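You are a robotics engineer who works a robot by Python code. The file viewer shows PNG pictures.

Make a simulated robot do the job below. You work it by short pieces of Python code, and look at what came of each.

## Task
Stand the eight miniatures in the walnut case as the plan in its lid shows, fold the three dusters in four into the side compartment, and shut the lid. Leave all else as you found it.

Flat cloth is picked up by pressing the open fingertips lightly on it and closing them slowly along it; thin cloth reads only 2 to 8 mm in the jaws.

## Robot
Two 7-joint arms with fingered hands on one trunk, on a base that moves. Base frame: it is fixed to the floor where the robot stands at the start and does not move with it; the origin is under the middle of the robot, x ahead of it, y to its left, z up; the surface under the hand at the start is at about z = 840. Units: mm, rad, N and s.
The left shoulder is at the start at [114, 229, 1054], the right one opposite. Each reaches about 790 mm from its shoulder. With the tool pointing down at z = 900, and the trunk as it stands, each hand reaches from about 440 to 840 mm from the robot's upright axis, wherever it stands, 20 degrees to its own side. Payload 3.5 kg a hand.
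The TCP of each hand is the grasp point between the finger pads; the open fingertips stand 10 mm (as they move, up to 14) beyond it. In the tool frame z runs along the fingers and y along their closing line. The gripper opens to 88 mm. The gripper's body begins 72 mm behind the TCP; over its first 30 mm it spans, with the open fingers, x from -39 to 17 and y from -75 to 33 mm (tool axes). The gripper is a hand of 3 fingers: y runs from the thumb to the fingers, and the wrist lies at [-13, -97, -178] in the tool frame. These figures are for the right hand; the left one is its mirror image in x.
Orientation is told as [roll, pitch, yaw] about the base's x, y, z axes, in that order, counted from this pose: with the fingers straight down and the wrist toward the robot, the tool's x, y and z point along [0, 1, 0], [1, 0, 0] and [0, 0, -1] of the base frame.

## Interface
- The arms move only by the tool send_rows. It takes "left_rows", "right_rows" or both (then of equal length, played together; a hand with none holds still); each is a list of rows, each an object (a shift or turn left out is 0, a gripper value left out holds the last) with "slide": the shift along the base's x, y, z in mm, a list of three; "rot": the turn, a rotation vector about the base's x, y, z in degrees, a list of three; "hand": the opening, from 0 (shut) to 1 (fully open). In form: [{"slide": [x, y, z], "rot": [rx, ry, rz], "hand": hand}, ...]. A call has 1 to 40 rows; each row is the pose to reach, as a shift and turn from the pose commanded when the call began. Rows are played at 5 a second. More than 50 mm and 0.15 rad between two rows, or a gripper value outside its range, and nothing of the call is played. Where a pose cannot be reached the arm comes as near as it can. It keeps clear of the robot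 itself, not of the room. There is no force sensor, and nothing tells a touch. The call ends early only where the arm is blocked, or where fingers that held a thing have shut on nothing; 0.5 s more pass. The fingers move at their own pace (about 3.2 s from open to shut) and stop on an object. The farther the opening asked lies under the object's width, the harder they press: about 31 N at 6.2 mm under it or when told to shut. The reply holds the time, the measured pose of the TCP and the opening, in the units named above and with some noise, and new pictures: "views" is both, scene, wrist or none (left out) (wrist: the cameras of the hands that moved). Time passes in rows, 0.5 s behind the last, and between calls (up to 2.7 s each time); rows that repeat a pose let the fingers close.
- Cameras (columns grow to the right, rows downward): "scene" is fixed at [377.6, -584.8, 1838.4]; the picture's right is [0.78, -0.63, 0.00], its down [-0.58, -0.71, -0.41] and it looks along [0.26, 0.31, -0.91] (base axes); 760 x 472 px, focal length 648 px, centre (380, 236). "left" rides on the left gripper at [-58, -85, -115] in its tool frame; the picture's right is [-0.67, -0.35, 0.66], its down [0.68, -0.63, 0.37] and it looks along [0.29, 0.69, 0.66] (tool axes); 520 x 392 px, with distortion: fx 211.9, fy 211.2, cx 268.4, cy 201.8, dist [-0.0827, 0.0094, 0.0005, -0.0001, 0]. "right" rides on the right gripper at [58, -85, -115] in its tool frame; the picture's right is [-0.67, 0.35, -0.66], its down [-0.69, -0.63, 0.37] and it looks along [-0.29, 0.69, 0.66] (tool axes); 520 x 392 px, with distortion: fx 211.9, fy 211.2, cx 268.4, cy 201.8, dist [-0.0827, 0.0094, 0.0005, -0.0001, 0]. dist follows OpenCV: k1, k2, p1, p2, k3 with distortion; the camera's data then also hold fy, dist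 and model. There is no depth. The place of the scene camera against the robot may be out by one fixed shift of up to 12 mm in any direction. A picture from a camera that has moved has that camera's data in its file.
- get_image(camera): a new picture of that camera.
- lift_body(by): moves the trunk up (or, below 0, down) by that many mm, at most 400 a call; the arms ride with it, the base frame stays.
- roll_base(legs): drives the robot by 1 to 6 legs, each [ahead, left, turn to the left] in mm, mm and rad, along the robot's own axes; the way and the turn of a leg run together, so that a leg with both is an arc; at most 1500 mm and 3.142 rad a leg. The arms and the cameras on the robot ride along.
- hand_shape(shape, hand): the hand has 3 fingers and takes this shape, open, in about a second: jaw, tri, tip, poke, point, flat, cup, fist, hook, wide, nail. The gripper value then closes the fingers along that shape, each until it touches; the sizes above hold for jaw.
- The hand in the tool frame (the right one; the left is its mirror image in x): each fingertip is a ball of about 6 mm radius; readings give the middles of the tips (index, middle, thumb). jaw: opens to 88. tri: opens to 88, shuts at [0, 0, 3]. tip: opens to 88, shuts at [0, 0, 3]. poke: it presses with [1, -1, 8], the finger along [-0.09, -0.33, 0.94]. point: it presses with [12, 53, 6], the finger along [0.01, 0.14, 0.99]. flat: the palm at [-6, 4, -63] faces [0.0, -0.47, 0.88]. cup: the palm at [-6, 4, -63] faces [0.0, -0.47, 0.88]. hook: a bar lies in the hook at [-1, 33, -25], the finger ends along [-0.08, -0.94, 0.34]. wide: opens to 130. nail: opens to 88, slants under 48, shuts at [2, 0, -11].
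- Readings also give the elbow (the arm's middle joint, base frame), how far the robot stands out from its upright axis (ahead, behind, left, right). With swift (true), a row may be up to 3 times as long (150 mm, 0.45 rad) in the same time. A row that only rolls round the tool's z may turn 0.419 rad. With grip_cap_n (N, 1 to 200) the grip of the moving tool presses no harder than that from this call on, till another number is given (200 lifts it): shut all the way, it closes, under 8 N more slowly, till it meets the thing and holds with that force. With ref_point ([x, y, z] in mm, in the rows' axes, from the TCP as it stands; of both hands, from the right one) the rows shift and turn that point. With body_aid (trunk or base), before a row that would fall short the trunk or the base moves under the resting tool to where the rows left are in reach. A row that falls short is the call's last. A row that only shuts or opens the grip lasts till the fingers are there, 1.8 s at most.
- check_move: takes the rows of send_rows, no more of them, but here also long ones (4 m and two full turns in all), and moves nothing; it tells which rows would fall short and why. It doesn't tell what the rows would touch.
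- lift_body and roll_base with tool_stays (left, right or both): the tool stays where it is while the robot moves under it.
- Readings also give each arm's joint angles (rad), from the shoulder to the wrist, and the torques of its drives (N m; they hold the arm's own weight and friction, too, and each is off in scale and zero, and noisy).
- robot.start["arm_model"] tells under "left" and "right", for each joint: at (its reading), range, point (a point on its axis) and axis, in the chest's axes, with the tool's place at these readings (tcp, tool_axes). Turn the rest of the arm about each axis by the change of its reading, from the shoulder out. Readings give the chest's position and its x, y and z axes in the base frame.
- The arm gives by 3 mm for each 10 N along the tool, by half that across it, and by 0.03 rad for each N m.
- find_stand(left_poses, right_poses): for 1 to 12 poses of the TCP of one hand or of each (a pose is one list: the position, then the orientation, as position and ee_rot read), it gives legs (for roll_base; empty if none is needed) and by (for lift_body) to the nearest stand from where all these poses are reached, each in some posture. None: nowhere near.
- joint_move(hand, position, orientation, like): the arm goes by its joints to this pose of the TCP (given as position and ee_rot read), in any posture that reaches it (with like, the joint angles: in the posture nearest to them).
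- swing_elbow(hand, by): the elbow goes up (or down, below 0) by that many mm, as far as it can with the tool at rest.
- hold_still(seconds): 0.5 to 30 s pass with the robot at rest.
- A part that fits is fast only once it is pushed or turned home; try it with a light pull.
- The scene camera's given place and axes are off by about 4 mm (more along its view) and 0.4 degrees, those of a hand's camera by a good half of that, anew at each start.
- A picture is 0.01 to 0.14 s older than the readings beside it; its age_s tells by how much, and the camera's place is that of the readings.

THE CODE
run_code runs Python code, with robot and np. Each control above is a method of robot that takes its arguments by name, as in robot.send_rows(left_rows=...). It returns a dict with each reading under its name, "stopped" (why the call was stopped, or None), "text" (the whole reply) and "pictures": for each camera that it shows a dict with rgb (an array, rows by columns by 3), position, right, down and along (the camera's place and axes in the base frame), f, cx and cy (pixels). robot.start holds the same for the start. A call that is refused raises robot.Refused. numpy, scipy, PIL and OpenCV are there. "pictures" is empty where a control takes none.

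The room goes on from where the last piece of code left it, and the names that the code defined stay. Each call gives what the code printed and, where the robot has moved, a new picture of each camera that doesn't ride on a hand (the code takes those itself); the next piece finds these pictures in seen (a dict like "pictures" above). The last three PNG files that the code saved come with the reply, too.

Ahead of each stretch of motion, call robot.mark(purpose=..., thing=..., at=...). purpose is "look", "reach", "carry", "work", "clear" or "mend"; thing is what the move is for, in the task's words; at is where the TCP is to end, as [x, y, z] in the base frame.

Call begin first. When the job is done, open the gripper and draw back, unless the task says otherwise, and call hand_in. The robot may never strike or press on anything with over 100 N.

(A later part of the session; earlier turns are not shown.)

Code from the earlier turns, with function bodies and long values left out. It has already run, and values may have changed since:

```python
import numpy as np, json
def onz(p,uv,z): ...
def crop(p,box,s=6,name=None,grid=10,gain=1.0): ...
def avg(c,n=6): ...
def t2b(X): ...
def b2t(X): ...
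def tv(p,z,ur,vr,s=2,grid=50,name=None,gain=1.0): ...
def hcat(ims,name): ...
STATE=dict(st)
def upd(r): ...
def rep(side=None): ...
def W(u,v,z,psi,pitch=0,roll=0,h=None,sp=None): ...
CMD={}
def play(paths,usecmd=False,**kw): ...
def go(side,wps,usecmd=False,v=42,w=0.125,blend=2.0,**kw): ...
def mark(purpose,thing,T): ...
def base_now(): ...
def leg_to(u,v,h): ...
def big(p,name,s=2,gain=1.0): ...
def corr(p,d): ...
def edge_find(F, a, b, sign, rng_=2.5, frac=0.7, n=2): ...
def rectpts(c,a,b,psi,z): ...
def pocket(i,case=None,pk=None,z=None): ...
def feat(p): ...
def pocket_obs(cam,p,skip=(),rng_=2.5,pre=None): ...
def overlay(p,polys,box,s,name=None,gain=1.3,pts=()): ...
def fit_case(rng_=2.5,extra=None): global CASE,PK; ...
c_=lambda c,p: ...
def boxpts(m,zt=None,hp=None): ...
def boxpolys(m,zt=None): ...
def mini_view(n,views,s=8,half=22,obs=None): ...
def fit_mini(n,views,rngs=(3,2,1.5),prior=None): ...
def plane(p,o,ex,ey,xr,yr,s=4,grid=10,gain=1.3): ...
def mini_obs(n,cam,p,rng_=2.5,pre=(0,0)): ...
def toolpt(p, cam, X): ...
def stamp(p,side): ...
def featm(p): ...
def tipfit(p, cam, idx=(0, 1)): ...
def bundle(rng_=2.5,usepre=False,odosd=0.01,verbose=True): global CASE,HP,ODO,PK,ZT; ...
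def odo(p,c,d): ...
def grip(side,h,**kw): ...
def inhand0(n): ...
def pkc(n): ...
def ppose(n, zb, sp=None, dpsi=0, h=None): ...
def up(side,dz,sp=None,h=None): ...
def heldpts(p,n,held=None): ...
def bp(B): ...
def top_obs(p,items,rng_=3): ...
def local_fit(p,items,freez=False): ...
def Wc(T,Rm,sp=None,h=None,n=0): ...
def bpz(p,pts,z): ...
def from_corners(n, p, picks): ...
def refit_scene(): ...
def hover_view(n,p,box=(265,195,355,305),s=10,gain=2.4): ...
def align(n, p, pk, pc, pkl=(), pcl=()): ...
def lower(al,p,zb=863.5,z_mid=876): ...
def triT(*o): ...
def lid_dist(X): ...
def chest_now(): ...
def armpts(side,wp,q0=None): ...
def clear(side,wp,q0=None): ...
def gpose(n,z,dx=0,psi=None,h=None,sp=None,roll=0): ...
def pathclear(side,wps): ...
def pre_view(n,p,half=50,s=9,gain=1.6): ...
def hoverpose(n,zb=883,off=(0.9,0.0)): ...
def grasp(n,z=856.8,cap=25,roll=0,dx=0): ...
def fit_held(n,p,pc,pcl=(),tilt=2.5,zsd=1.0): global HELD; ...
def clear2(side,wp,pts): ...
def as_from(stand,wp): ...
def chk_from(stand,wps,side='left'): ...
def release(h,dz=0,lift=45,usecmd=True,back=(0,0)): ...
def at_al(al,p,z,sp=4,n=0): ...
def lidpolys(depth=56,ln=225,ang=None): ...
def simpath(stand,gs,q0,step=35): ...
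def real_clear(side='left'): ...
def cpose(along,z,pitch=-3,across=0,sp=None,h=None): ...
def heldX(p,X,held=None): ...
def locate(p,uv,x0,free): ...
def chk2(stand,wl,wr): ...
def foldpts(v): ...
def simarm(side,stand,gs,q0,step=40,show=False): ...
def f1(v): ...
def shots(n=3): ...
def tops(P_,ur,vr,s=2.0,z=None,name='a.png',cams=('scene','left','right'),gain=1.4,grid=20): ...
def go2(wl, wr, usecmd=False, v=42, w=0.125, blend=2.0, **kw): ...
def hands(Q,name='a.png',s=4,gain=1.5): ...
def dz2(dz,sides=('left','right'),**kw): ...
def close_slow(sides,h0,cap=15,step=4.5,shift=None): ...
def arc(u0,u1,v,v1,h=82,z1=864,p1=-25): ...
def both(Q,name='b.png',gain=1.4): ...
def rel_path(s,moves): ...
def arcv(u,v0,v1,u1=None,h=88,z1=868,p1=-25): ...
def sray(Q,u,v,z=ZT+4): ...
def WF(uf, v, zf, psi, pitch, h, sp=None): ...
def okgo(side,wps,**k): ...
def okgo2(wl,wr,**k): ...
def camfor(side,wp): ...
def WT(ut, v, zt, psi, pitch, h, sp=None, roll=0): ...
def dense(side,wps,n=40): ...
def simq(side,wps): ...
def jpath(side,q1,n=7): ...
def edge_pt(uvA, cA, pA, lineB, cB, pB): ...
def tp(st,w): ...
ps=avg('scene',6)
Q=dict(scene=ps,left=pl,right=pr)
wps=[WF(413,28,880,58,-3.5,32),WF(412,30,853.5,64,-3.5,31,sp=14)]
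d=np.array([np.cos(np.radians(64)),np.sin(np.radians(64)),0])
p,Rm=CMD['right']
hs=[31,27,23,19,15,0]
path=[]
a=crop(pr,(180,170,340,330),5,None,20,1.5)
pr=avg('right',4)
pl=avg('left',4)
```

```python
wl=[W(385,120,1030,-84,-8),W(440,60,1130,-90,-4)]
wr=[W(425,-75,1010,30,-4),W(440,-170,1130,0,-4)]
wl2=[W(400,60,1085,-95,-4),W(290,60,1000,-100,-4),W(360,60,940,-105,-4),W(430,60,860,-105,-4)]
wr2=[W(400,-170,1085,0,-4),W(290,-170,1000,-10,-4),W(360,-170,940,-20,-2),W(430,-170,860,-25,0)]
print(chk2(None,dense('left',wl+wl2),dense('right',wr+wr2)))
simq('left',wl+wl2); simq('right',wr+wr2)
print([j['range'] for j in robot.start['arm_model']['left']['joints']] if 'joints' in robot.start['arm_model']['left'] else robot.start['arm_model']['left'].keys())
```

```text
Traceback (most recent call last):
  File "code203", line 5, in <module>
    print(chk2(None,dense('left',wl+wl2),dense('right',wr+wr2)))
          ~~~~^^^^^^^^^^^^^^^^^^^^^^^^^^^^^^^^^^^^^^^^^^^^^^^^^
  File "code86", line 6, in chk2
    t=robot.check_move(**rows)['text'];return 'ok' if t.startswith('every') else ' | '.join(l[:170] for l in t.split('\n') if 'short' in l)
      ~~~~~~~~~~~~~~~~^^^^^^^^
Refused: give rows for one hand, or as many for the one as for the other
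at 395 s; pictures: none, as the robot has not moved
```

```python
print(chk2(None,dense('left',wl+wl2),None)); print(chk2(None,None,dense('right',wr+wr2)))
simq('left',wl+wl2); simq('right',wr+wr2)
am=robot.start['arm_model']['left']
print(am if not isinstance(am,dict) else {k:(v if k!='joints' else [j['range'] for j in v]) for k,v in am.items()})
```

```text
left hand would fall short: row 5, 6, 7, 16, 17 (row 5: the arm is stretched; short by 8.0 mm and 0.0 rad; the last pose is in reach with the trunk moved by -50.0 mm; wit
ok
   [ 403.  101. 1062.] [ 1.84  0.53 -0.32  0.81  2.25 -2.2  -0.02] 0.1 [ 180.  295. 1068.]
   [ 388.   60. 1077.] [ 2.39  0.07  2.09  0.59 -0.15 -2.48 -0.57] 0.3 [ 137.  162. 1160.]
   [319.  60. 975.] [ 2.53 -0.26  2.33  1.32 -0.35 -2.52 -1.11] 0.0 [  83.   70. 1148.]
   [423.  60. 868.] [ 1.92  0.13  1.64  0.2   0.07 -2.1  -0.97] 3.8 [ 178.  215. 1038.]
   [430.  60. 860.] [ 1.88  0.16  1.28  0.12  0.39 -2.04 -0.97] 12.0 [ 180.  225. 1040.]
   [419. -39. 961.] [ 1.68  0.83 -0.86  1.39  1.8  -1.44  0.54] 0.0 [ 156. -313. 1038.]
   [ 432. -121. 1068.] [ 1.9   0.97 -0.91  1.33  1.82 -1.7   1.02] 0.0 [ 138. -331. 1108.]
   [ 389. -170. 1078.] [ 1.99  1.18 -1.07  1.58  1.88 -1.8   1.42] 0.0 [ 100. -374. 1137.]
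   [ 318. -170.  976.] [ 2.    1.34 -1.35  2.05  1.77 -1.76  1.97] 0.0 [  70. -406. 1136.]
   [ 423. -170.  868.] [ 1.79  1.02 -1.39  1.57  1.53 -1.62  1.94] 0.0 [ 134. -351. 1070.]
   [ 430. -170.  860.] [ 1.77  1.   -1.38  1.53  1.51 -1.62  1.93] 0.0 [ 138. -346. 1063.]
{'at': [2.72114, 0.66113, -1.32575, 1.4652, 2.54015, -2.15513, 2.16281], 'range': [[-1.15192, 2.96706], [-0.40143, 2.56563], [-2.56563, 2.56563], [0.03491, 2.51327], [-2.86234, 2.86234], [-2.86234, 2.86234], [-3.00197, 3.00197]], 'point': [[36.6, 174.8, 0.2], [44.6, 231.0, 36.5], [78.9, 238.9, 119.7], [156.4, 228.6, 317.6], [163.7, 145.0, 364.1], [155.5, -44.3, 407.5], [200.1, -44.4, 375.4]], 'axis': [[0.0004, -0.9558, -0.2939], [-0.9142, -0.1195, 0.3873], [-0.379, -0.0866, -0.9213], [0.9217, -0.1241, -0.3675], [0.0421, 0.9738, -0.2233], [-0.826, 0.4824, -0.2917], [-0.8113, 0.0013, 0.5847]], 'slides': [False, False, False, False, False, False, False], 'tcp': [300.7, -57.3, 266.4], 'tool_axes': [[-0.0002, 1.0, -0.0024], [0.9552, 0.0009, 0.296], [0.296, -0.0022, -0.9552]]}
at 395 s; pictures: scene
```

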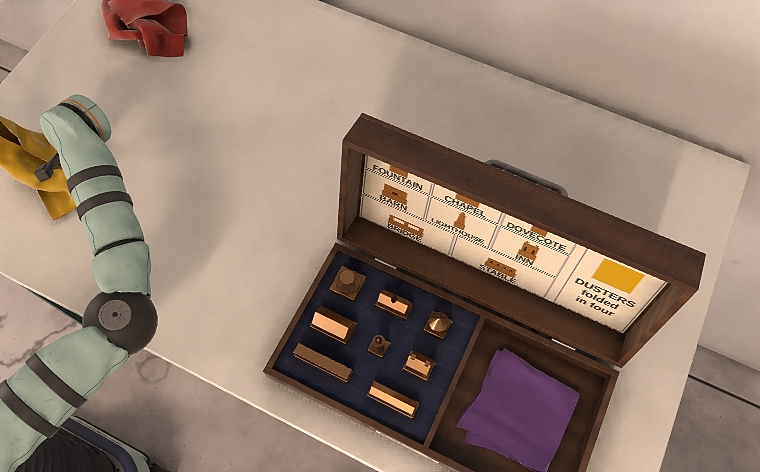

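```python
wl=[W(365,145,1030,-76,-14),W(385,130,1132,-72,-18)]
wr=[W(405,-55,1005,32,-6),W(385,-100,1132,0,-12)]
wl2=[W(345,130,1085,-78,-14),W(235,130,1000,-88,-8),W(305,130,940,-98,-5),W(375,130,860,-103,-4)]
wr2=[W(345,-100,1085,0,-8),W(235,-100,1000,-5,-4),W(305,-100,940,-15,-2),W(375,-100,860,-25,0)]
print(chk2(None,dense('left',wl+wl2),None)); print(chk2(None,None,dense('right',wr+wr2)))
simq('left',wl+wl2); simq('right',wr+wr2)
```

```text
ok
ok
   [ 376.  137. 1084.] [ 1.63  0.73 -0.25  1.27  2.22 -1.97  0.2 ] 0.0 [ 166.  369. 1025.]
   [ 304.  130. 1053.] [ 1.52  0.81 -0.3   1.58  2.37 -1.97  0.3 ] 0.1 [ 152.  400. 1002.]
   [293. 130. 950.] [ 1.37  0.8  -0.43  1.61  2.41 -1.97  0.01] 0.1 [141. 406. 961.]
   [375. 130. 860.] [ 1.41  0.56 -0.41  1.07  2.27 -2.11 -0.41] 0.1 [160. 338. 940.]
   [407. -30. 963.] [ 1.68  0.86 -0.88  1.47  1.77 -1.4   0.6 ] 0.0 [ 153. -319. 1039.]
   [ 395.  -78. 1071.] [ 1.93  1.02 -0.97  1.6   1.75 -1.65  1.24] 0.0 [ 130. -340. 1116.]
   [ 336. -100. 1080.] [ 2.14  1.17 -1.2   1.84  1.89 -1.81  1.74] 0.0 [  96. -361. 1165.]
   [ 262. -100.  977.] [ 2.19  1.23 -1.46  2.21  1.85 -1.79  2.2 ] 0.1 [  84. -374. 1169.]
   [ 368. -100.  868.] [ 1.94  0.95 -1.55  1.77  1.62 -1.72  2.26] 0.0 [ 144. -322. 1100.]
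   [ 375. -100.  860.] [ 1.92  0.93 -1.53  1.73  1.61 -1.72  2.25] 0.0 [ 148. -319. 1091.]
at 395 s; pictures: scene
```

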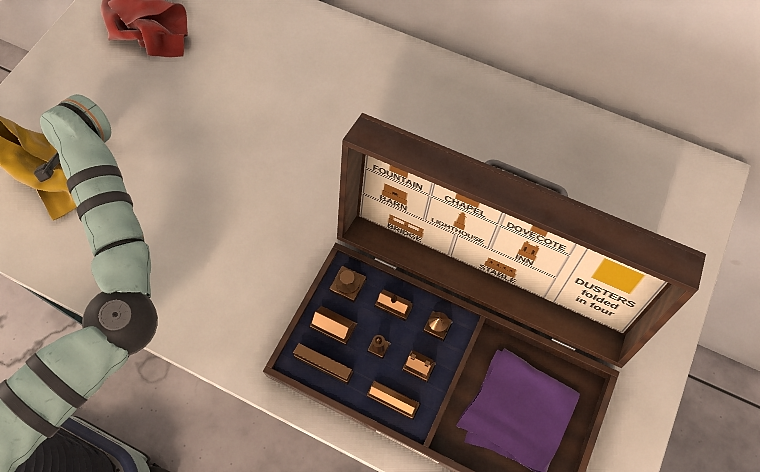

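```python
mark('work','yellow duster',(420,-95,1135))
wl=[W(375,145,1030,-76,-14),W(420,128,1135,-72,-18)]
wr=[W(415,-55,1005,32,-6),W(420,-95,1135,0,-12)]
print(chk2(None,dense('left',wl),None))
okgo2(wl,wr,v=36)
Q=shots(4); both(Q,'b0.png')
```

```text
ok
left T [ 420.1  127.1 1134.9] roll,pitch,psi [  0.1 -17.7 -72.4] w 7.5 q [ 1.91  0.73 -0.47  0.86  2.3  -1.87 -0.01] elbT [ 164.  338. 1103.]
right T [ 420.3  -95.3 1135.5] roll,pitch,psi [ -0.1 -12.2  -0.1] w 2.0 q [ 2.22  0.99 -1.22  1.4   1.79 -1.71  1.44] elbT [ 116. -314. 1179.]
t 397.5 stopped None
at 399 s; pictures: scene, b0.png
```

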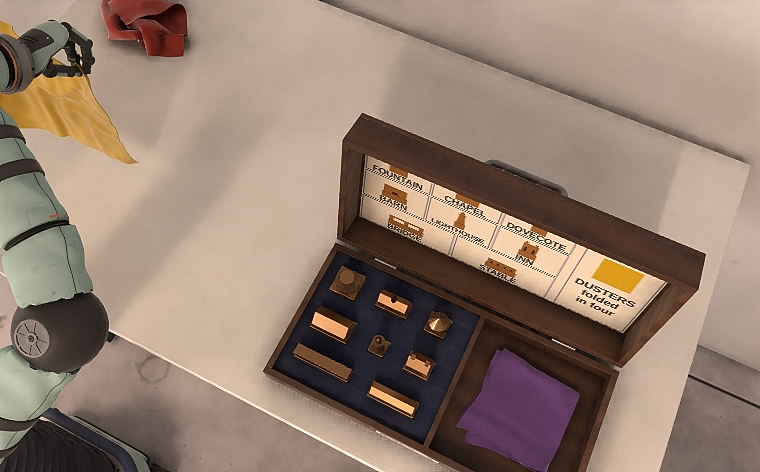

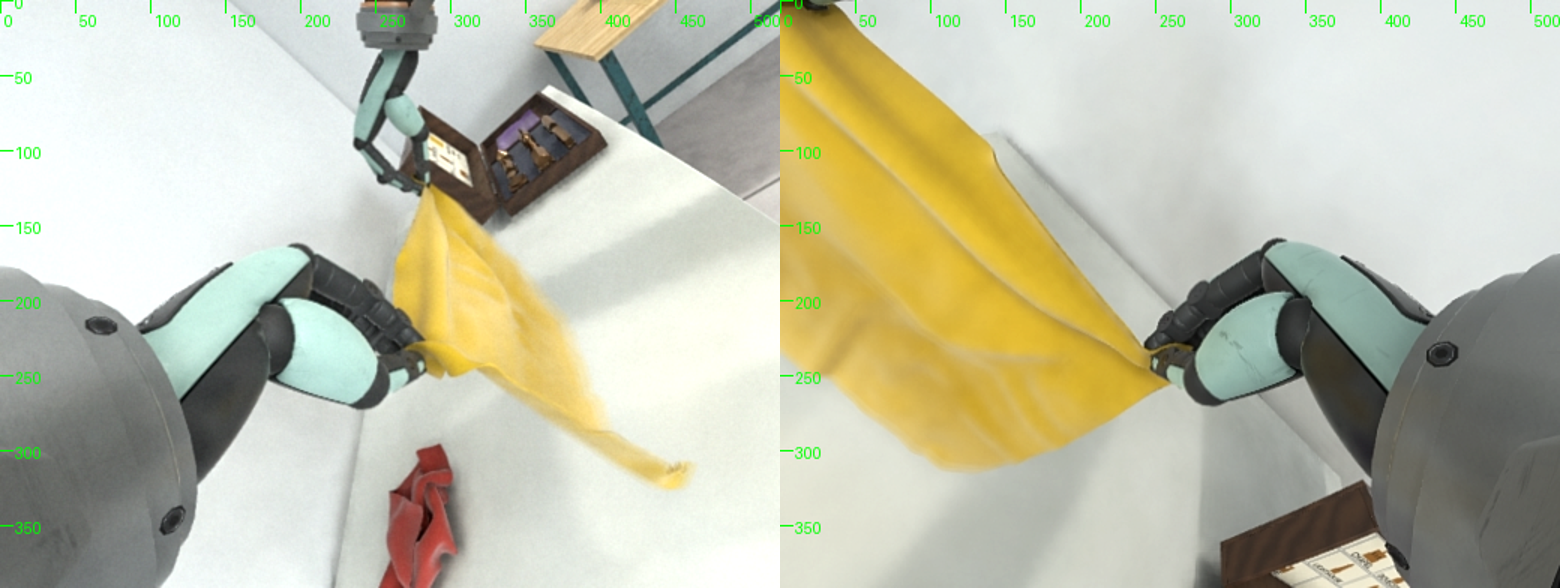

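```python
Q=shots(2); both(Q,'b0.png')
crop(Q['scene'],(0,0,200,220),5,'c1.png',10,1.1)
```

```text
at 400 s; pictures: b0.png, c1.png
```

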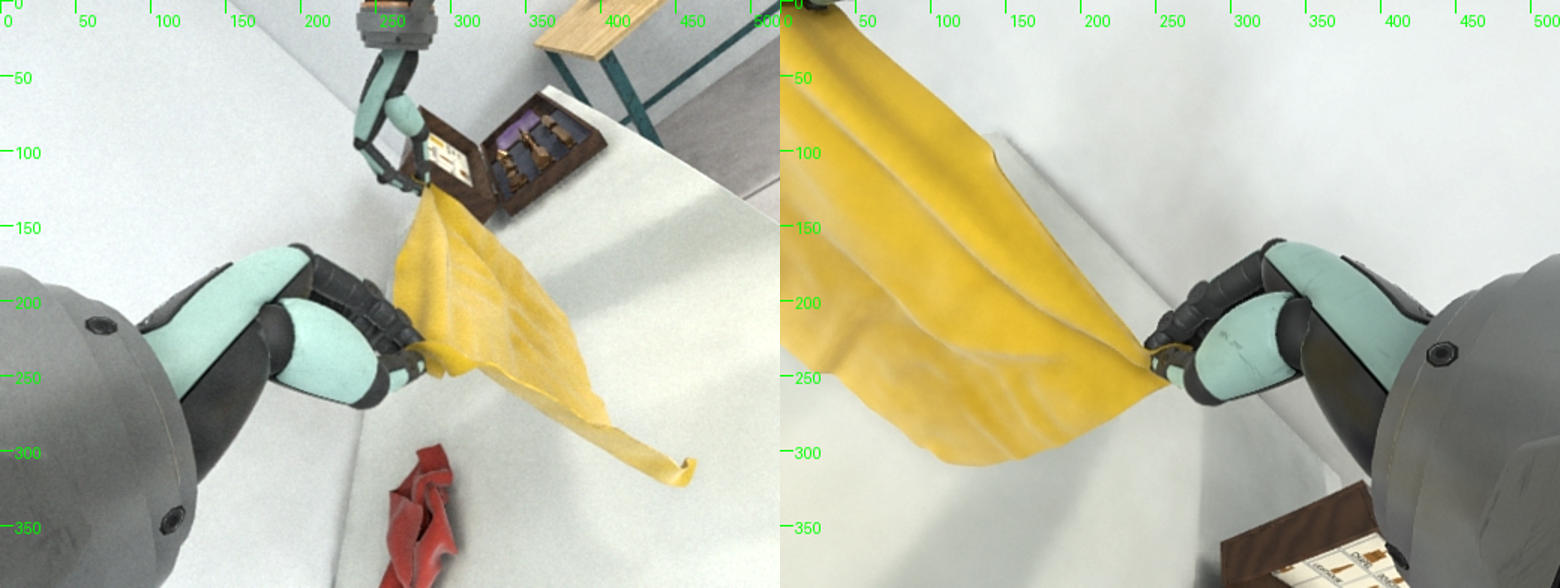

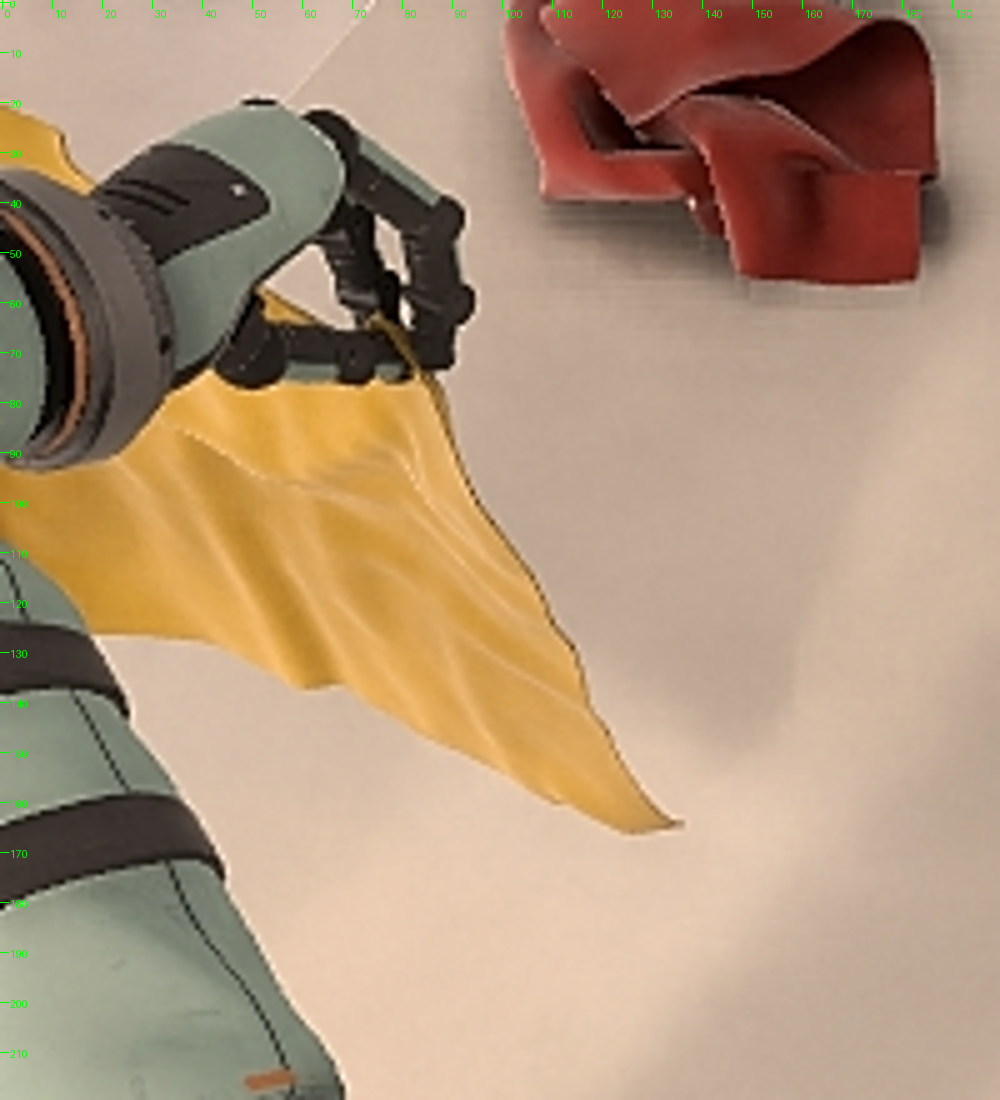

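```python
pl=avg('left',4); pr=avg('right',4); ps=avg('scene',3)
hcat([crop(pl,(250,110,480,340),4,None,20,1.2),crop(pr,(0,0,290,330),3,None,20,1.2)],'c1.png')
def on_u(cam,p,uv,u):
    q=c_(cam,p); a=onz(q,uv,800.); b=b2t(q['position']); a=b2t(a)
    t=(u-b[0])/(a[0]-b[0]); return (b+t*(a-b)).round(0)
print('M scene',on_u('scene',ps,(127,166),420), on_u('scene',ps,(136,164),430))
```

```text
M scene [420. -40. 837.] [430. -52. 838.]
at 400 s; pictures: c1.png
```

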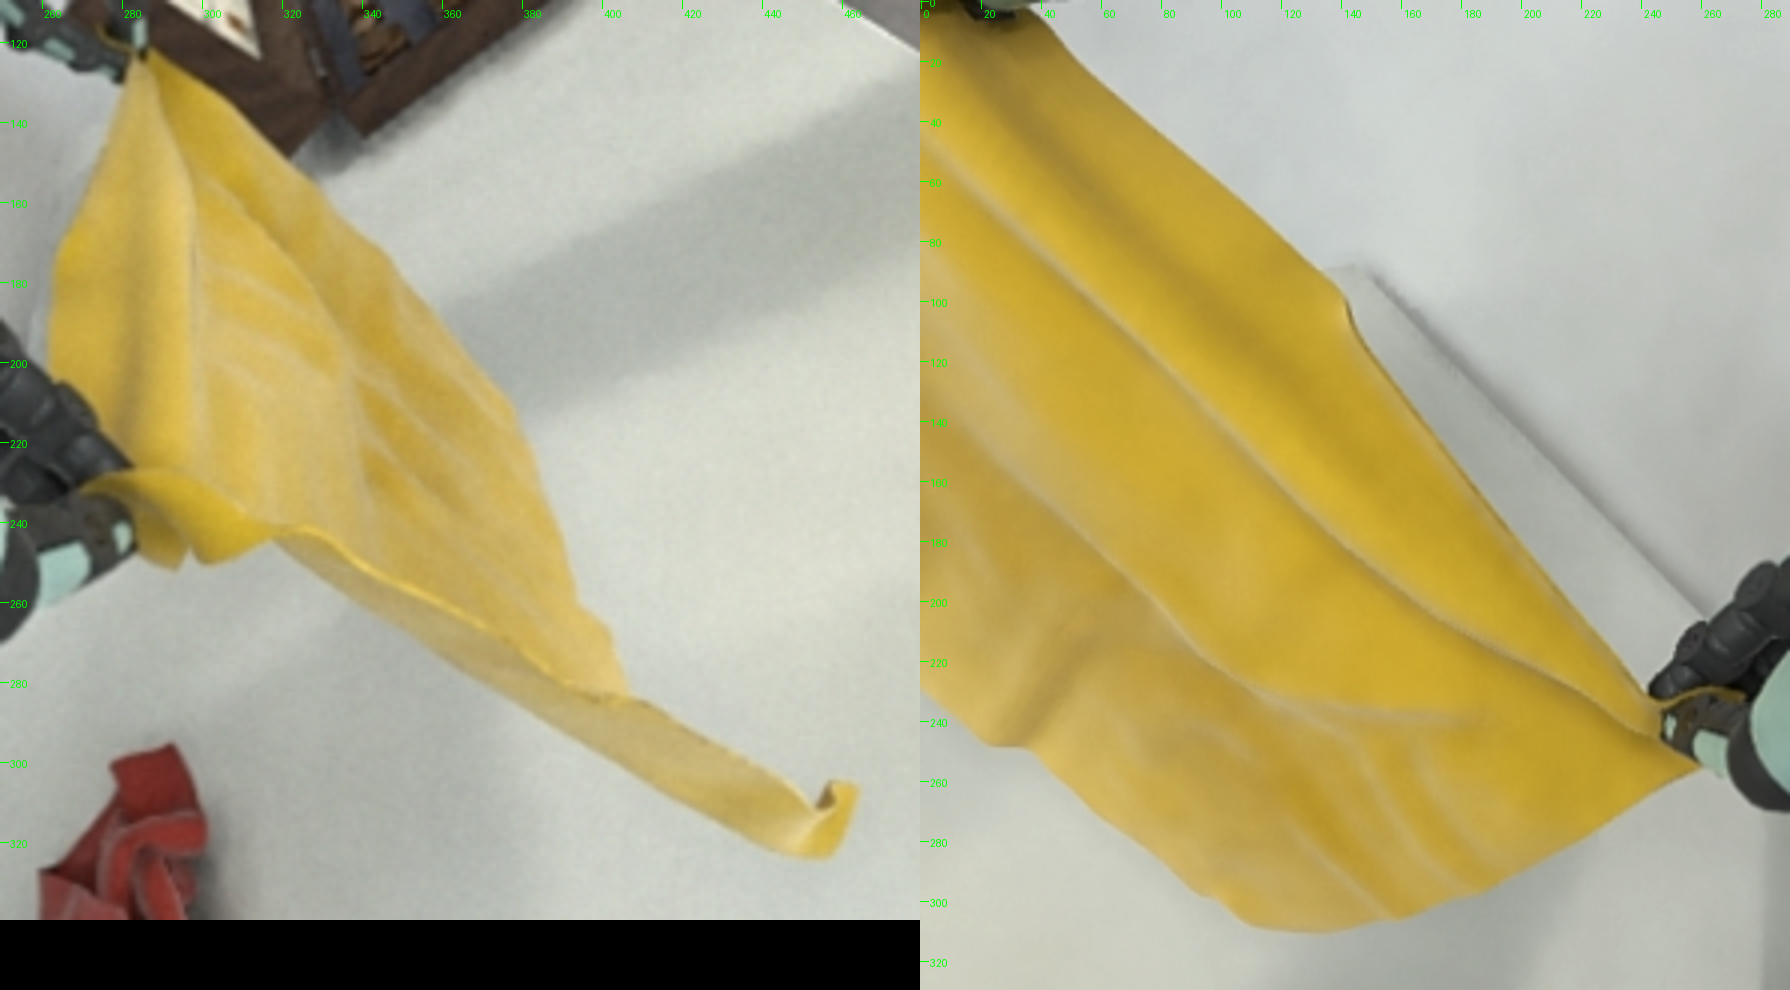

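```python
mark('work','yellow duster',(228,-104,970))
pts=[(408,1092,-76,-15,0,-9),(335,1062,-80,-12,0,-6),(248,1008,-86,-8,-4,-3),(226,972,-90,-6,-8,-2)]
wl=[W(u,132,z,a,b) for u,z,a,b,c,d in pts]; wr=[W(u,-104,z,c,d) for u,z,a,b,c,d in pts]
print(chk2(None,dense('left',wl),None),chk2(None,None,dense('right',wr)))
okgo2(wl,wr,v=22)
Q=shots(4); both(Q,'b0.png')
tops(Q,(160,480),(-180,220),1.5,844,'t1.png')
```

```text
ok ok
left T [226.5 131.6 972.5] roll,pitch,psi [ -0.1  -6.4 -89.6] w 5.8 q [ 1.33  0.99 -0.42  1.95  2.39 -1.76  0.2 ] elbT [112. 452. 980.]
right T [ 226.8 -103.5  972.6] roll,pitch,psi [ 0.  -2.3 -8. ] w 2.0 q [ 2.22  1.27 -1.44  2.34  1.92 -1.83  2.28] elbT [  70. -384. 1175.]
t 403.3 stopped None
at 404 s; pictures: scene, b0.png, t1.png
```

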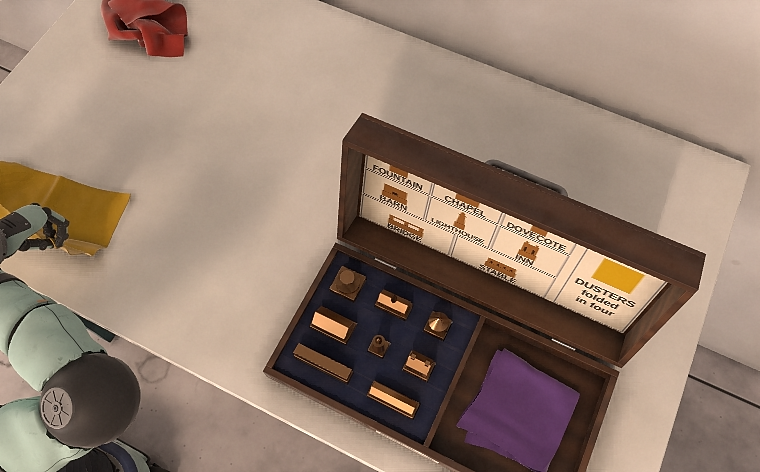

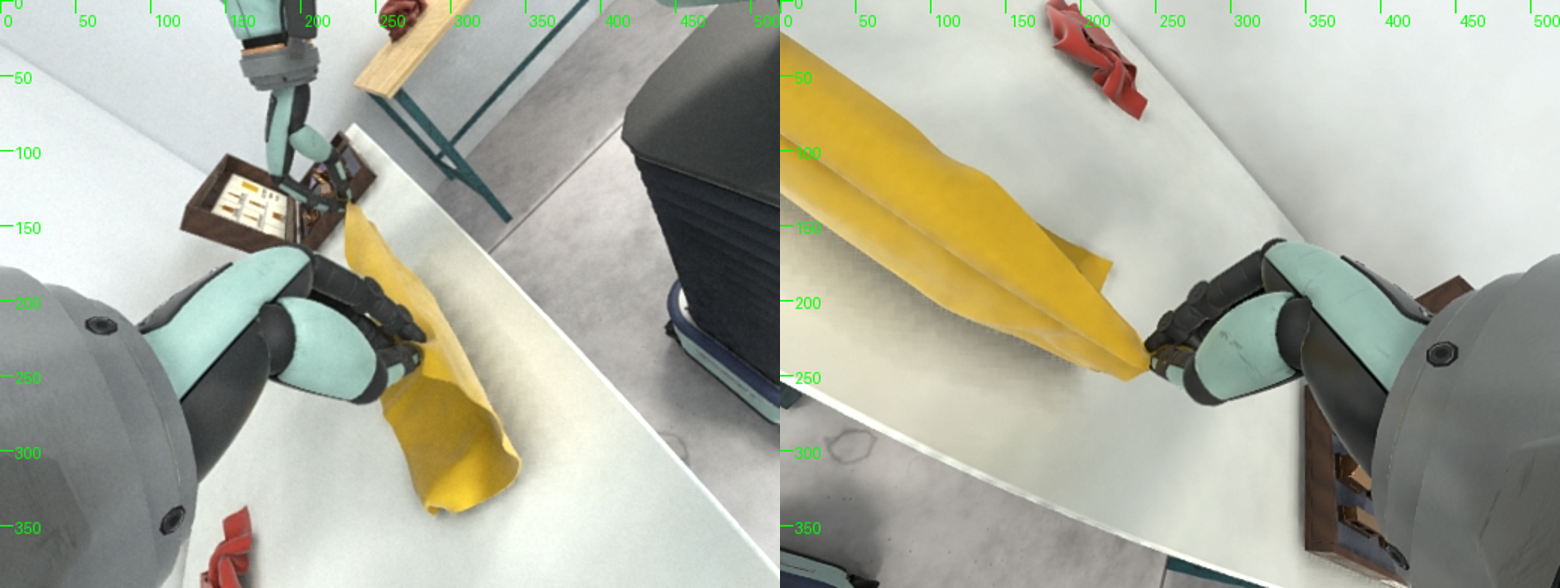

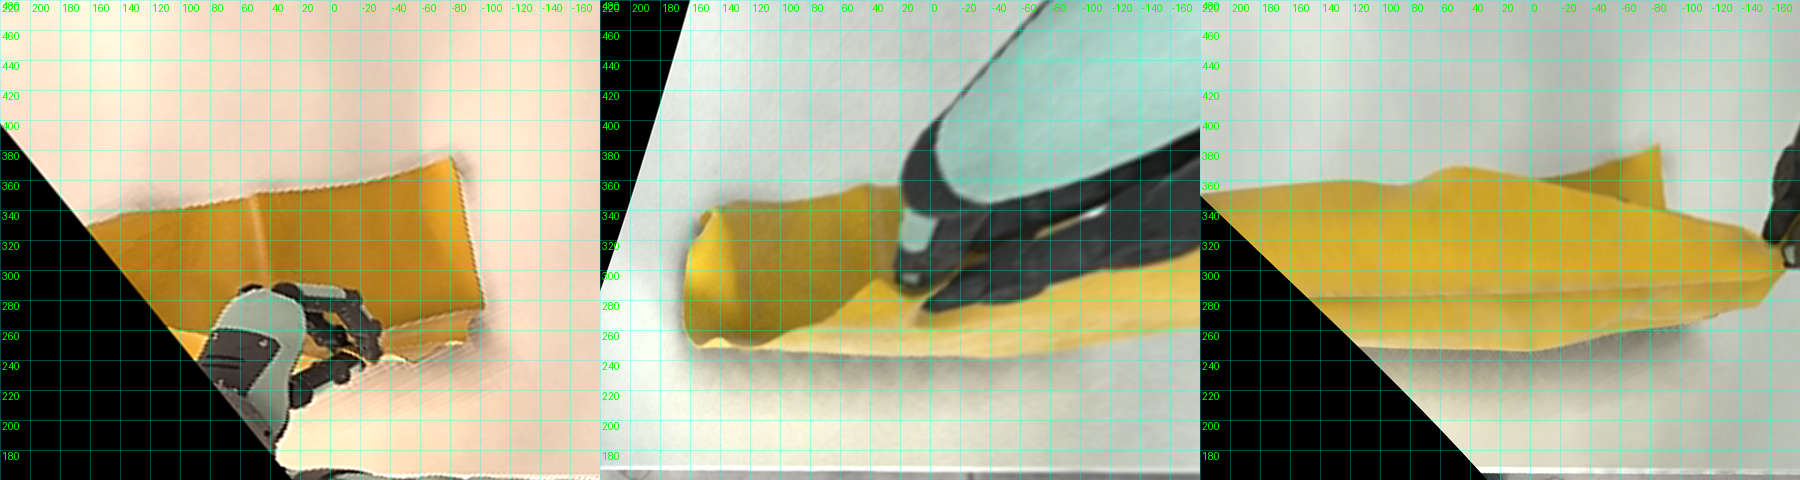

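```python
mark('work','yellow duster',(347,-70,876))
wl=[W(258,140,952,-100,-4),W(296,150,908,-112,-2),W(311,153,876,-118,-1)]
wr=[W(272,-94,952,-15,0),W(324,-79,908,-27,3),W(347,-70,876,-33,5)]
print(chk2(None,dense('left',wl),None),chk2(None,None,dense('right',wr)))
simq('left',wl); simq('right',wr)
```

```text
ok ok
   [279. 146. 927.] [ 1.36  0.83 -0.5   1.59  2.53 -2.05 -0.14] 0.3 [136. 414. 962.]
   [311. 153. 876.] [ 1.38  0.73 -0.57  1.35  2.57 -2.2  -0.39] 0.0 [146. 386. 952.]
   [322. -79. 906.] [ 2.18  0.96 -1.7   1.87  1.85 -1.71  2.39] 0.1 [ 130. -308. 1159.]
   [347. -70. 876.] [ 2.15  0.85 -1.76  1.71  1.86 -1.66  2.41] 0.1 [ 146. -280. 1146.]
at 404 s; pictures: scene
```

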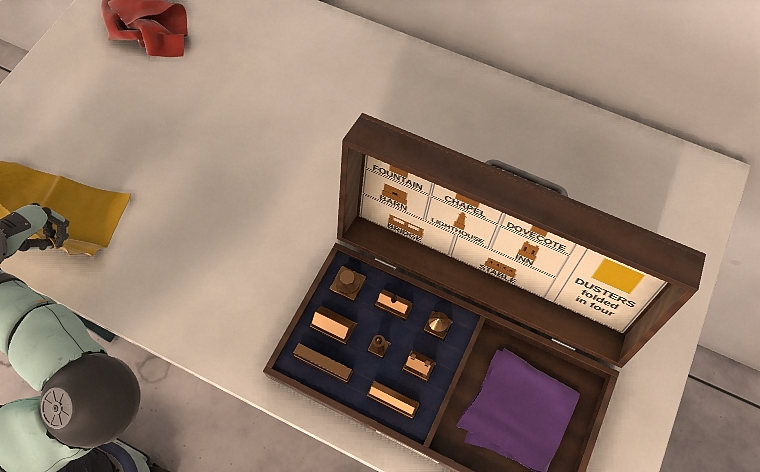

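```python
okgo2(wl,wr,v=20)
Q=shots(4); both(Q,'b0.png')
tops(Q,(160,480),(-180,220),1.5,844,'t1.png')
```

```text
left T [310.4 153.7 875.6] roll,pitch,psi [-1.000e-01 -6.000e-01 -1.183e+02] w 4.2 q [ 1.39  0.76 -0.6   1.38  2.58 -2.17 -0.4 ] elbT [144. 391. 958.]
right T [346.1 -70.9 875.4] roll,pitch,psi [  0.    5.4 -33. ] w 2.0 q [ 2.05  0.87 -1.61  1.73  1.86 -1.8   2.46] elbT [ 148. -293. 1124.]
t 406.7 stopped None
at 407 s; pictures: scene, b0.png, t1.png
```

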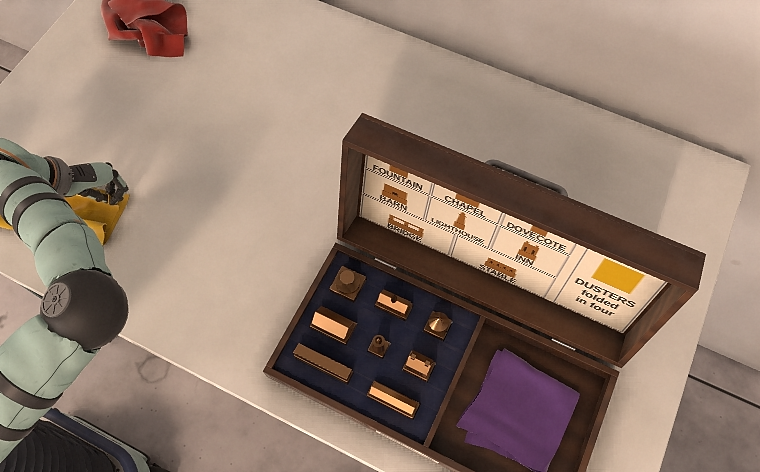

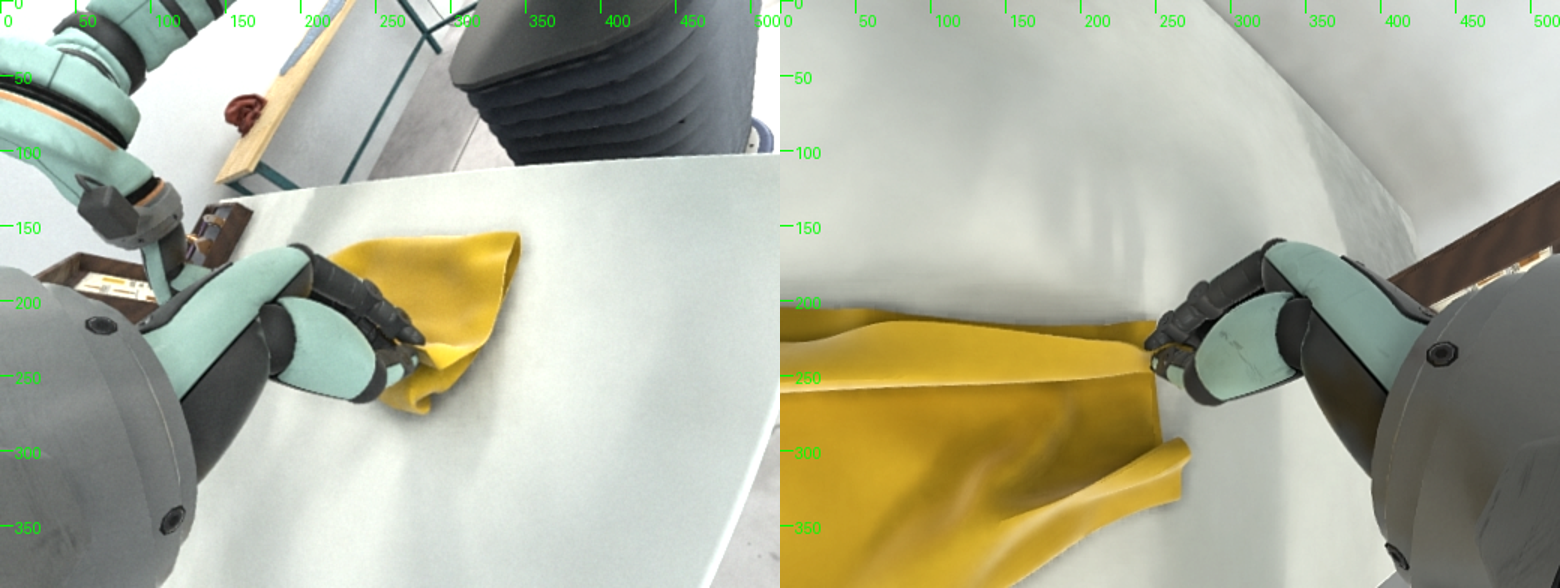

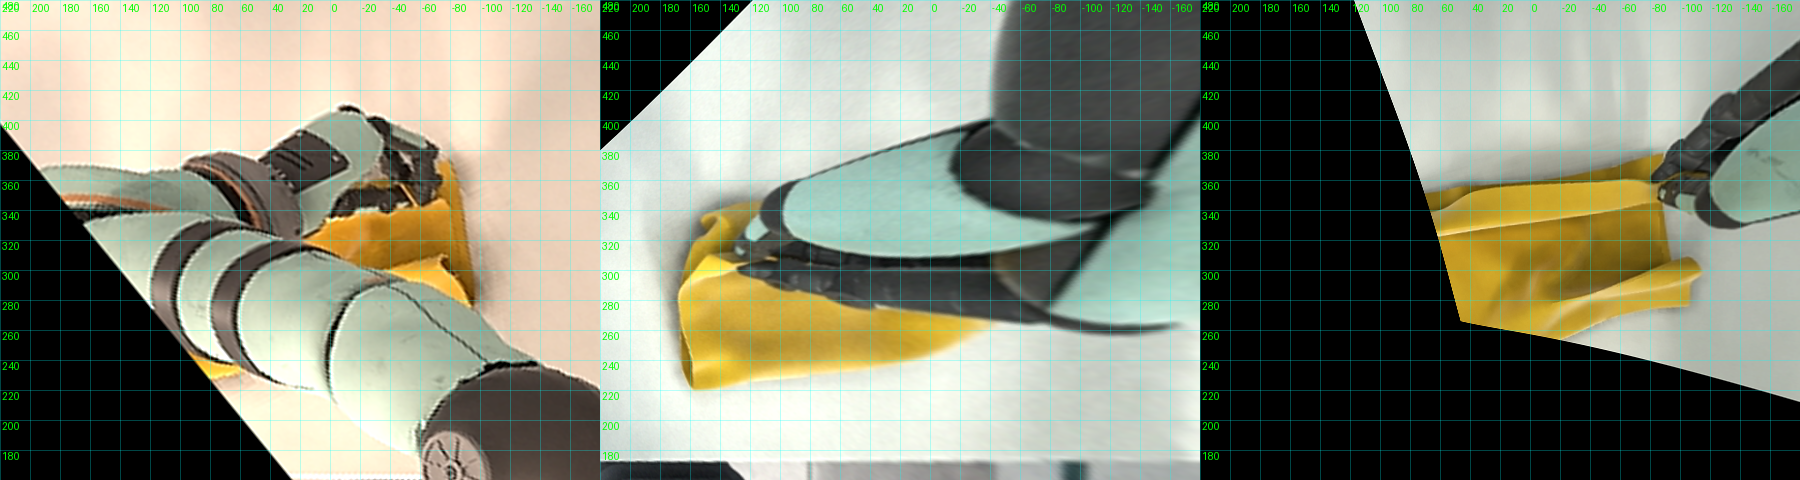

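```python
mark('mend','yellow duster',(186,-104,928))
wl=[W(283,147,925,-108,-2),W(235,134,955,-98,0),W(200,132,945,-92,2)]
wr=[W(300,-86,935,-24,5),W(235,-101,957,-12,9),W(186,-104,928,-4,15)]
print(chk2(None,dense('left',wl),None),chk2(None,None,dense('right',wr)))
simq('left',wl); simq('right',wr)
```

```text
ok ok
   [235. 136. 946.] [ 1.39  0.96 -0.56  1.86  2.45 -1.85  0.07] 0.2 [125. 442. 987.]
   [200. 132. 945.] [ 1.42  1.07 -0.63  2.05  2.37 -1.69  0.21] 0.1 [ 112.  462. 1007.]
   [257. -96. 948.] [ 2.25  1.16 -1.6   2.11  2.   -1.72  2.23] 0.0 [  92. -356. 1179.]
   [ 186. -104.  928.] [ 2.17  1.3  -1.52  2.32  2.06 -1.65  2.07] 0.1 [  72. -390. 1165.]
at 407 s; pictures: scene
```

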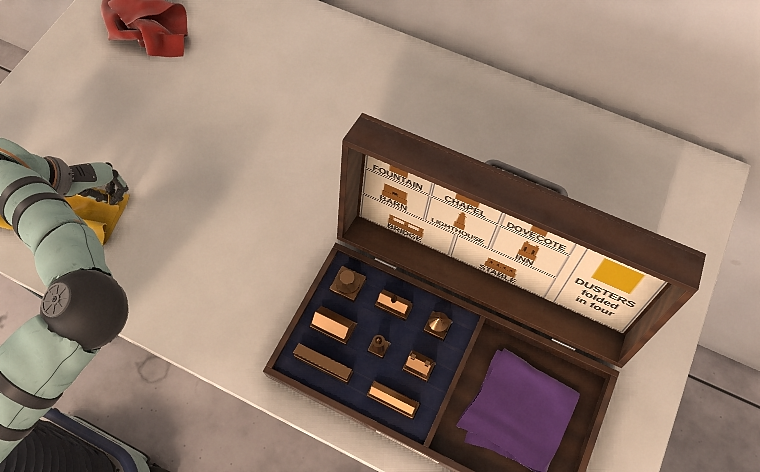

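```python
okgo2(wl,wr,v=26)
Q=shots(4); both(Q,'b0.png')
tops(Q,(140,440),(-180,220),1.5,844,'t1.png')
```

```text
left T [199.6 130.3 945.4] roll,pitch,psi [  0.2   1.9 -91.7] w 4.2 q [ 1.36  1.01 -0.52  2.06  2.37 -1.8   0.29] elbT [115. 452. 987.]
right T [ 185.5 -103.5  928.5] roll,pitch,psi [ 0.3 15.  -4.1] w 2.0 q [ 2.12  1.29 -1.43  2.33  2.09 -1.72  2.11] elbT [  73. -394. 1154.]
t 409.1 stopped None
at 409 s; pictures: scene, b0.png, t1.png
```

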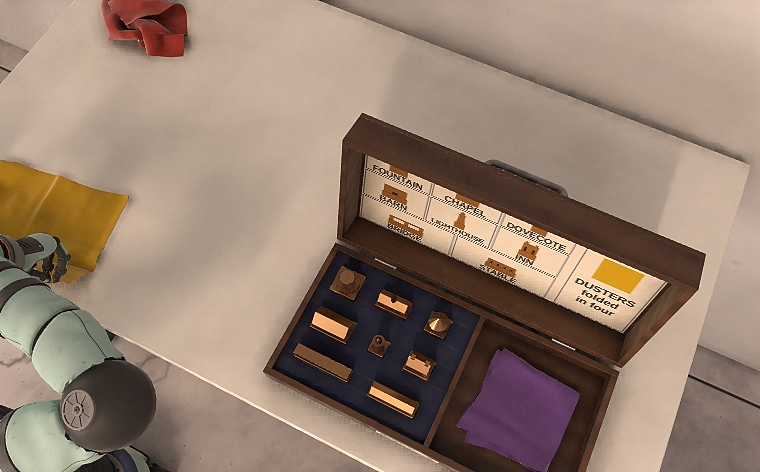

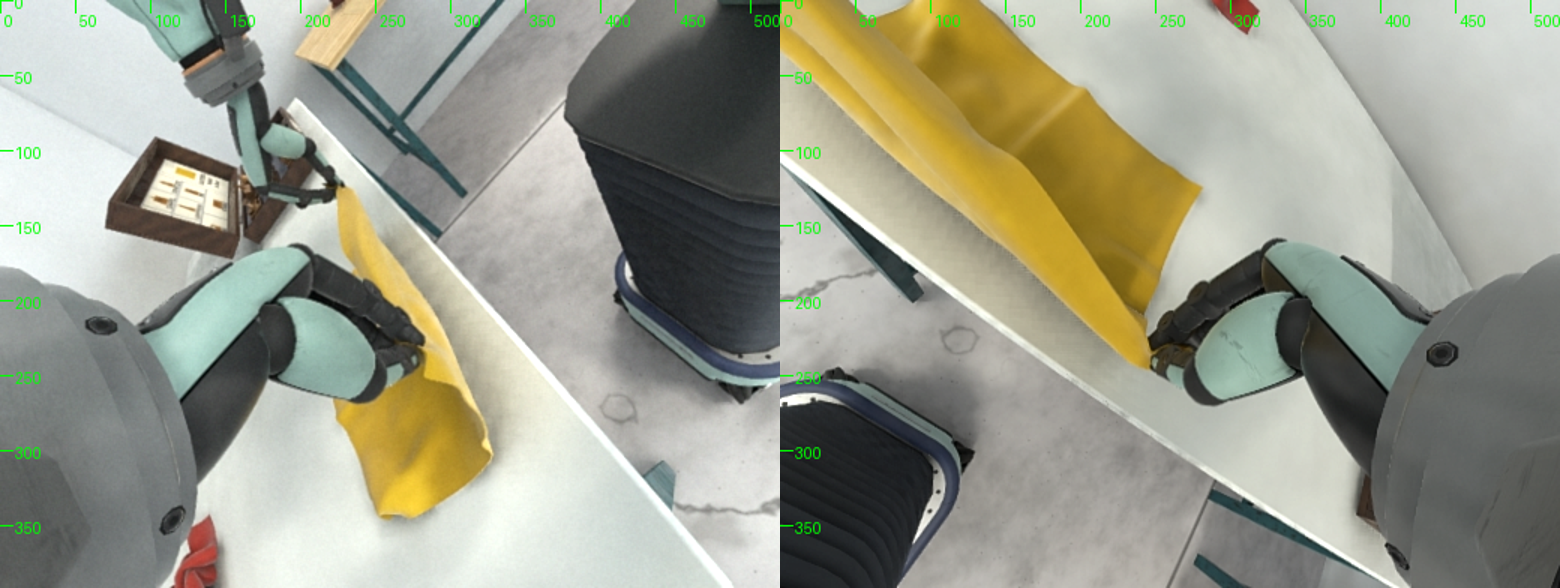

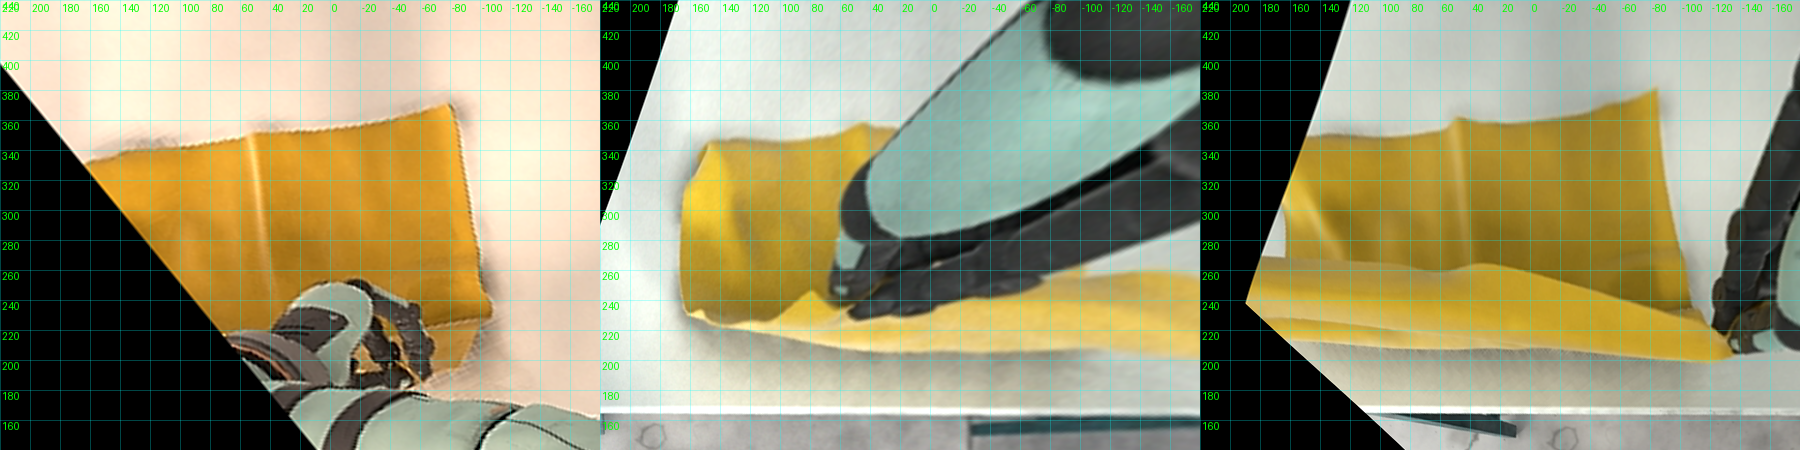

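```python
mark('work','yellow duster',(347,-70,874))
wl=[W(182,133,918,-92,2),W(220,139,936,-100,0),W(278,148,912,-111,-1),W(314,152,874,-118,-1)]
wr=[W(190,-103,930,-5,14),W(248,-97,944,-14,9),W(312,-82,914,-25,6),W(349,-69,874,-33,5)]
print(chk2(None,dense('left',wl),None),chk2(None,None,dense('right',wr)))
okgo2(wl,wr,v=20)
Q=shots(4); both(Q,'b0.png')
tops(Q,(160,440),(-180,220),1.5,846,'t1.png')
```

```text
ok ok
left T [314.2 153.3 873.3] roll,pitch,psi [-1.000e-01 -9.000e-01 -1.184e+02] w 4.2 q [ 1.4   0.76 -0.61  1.36  2.58 -2.16 -0.42] elbT [145. 390. 959.]
right T [349.6 -69.5 872.9] roll,pitch,psi [ -0.5   5.1 -32.7] w 2.0 q [ 2.07  0.85 -1.63  1.71  1.86 -1.79  2.44] elbT [ 150. -289. 1124.]
t 412.4 stopped None
at 413 s; pictures: scene, b0.png, t1.png
```

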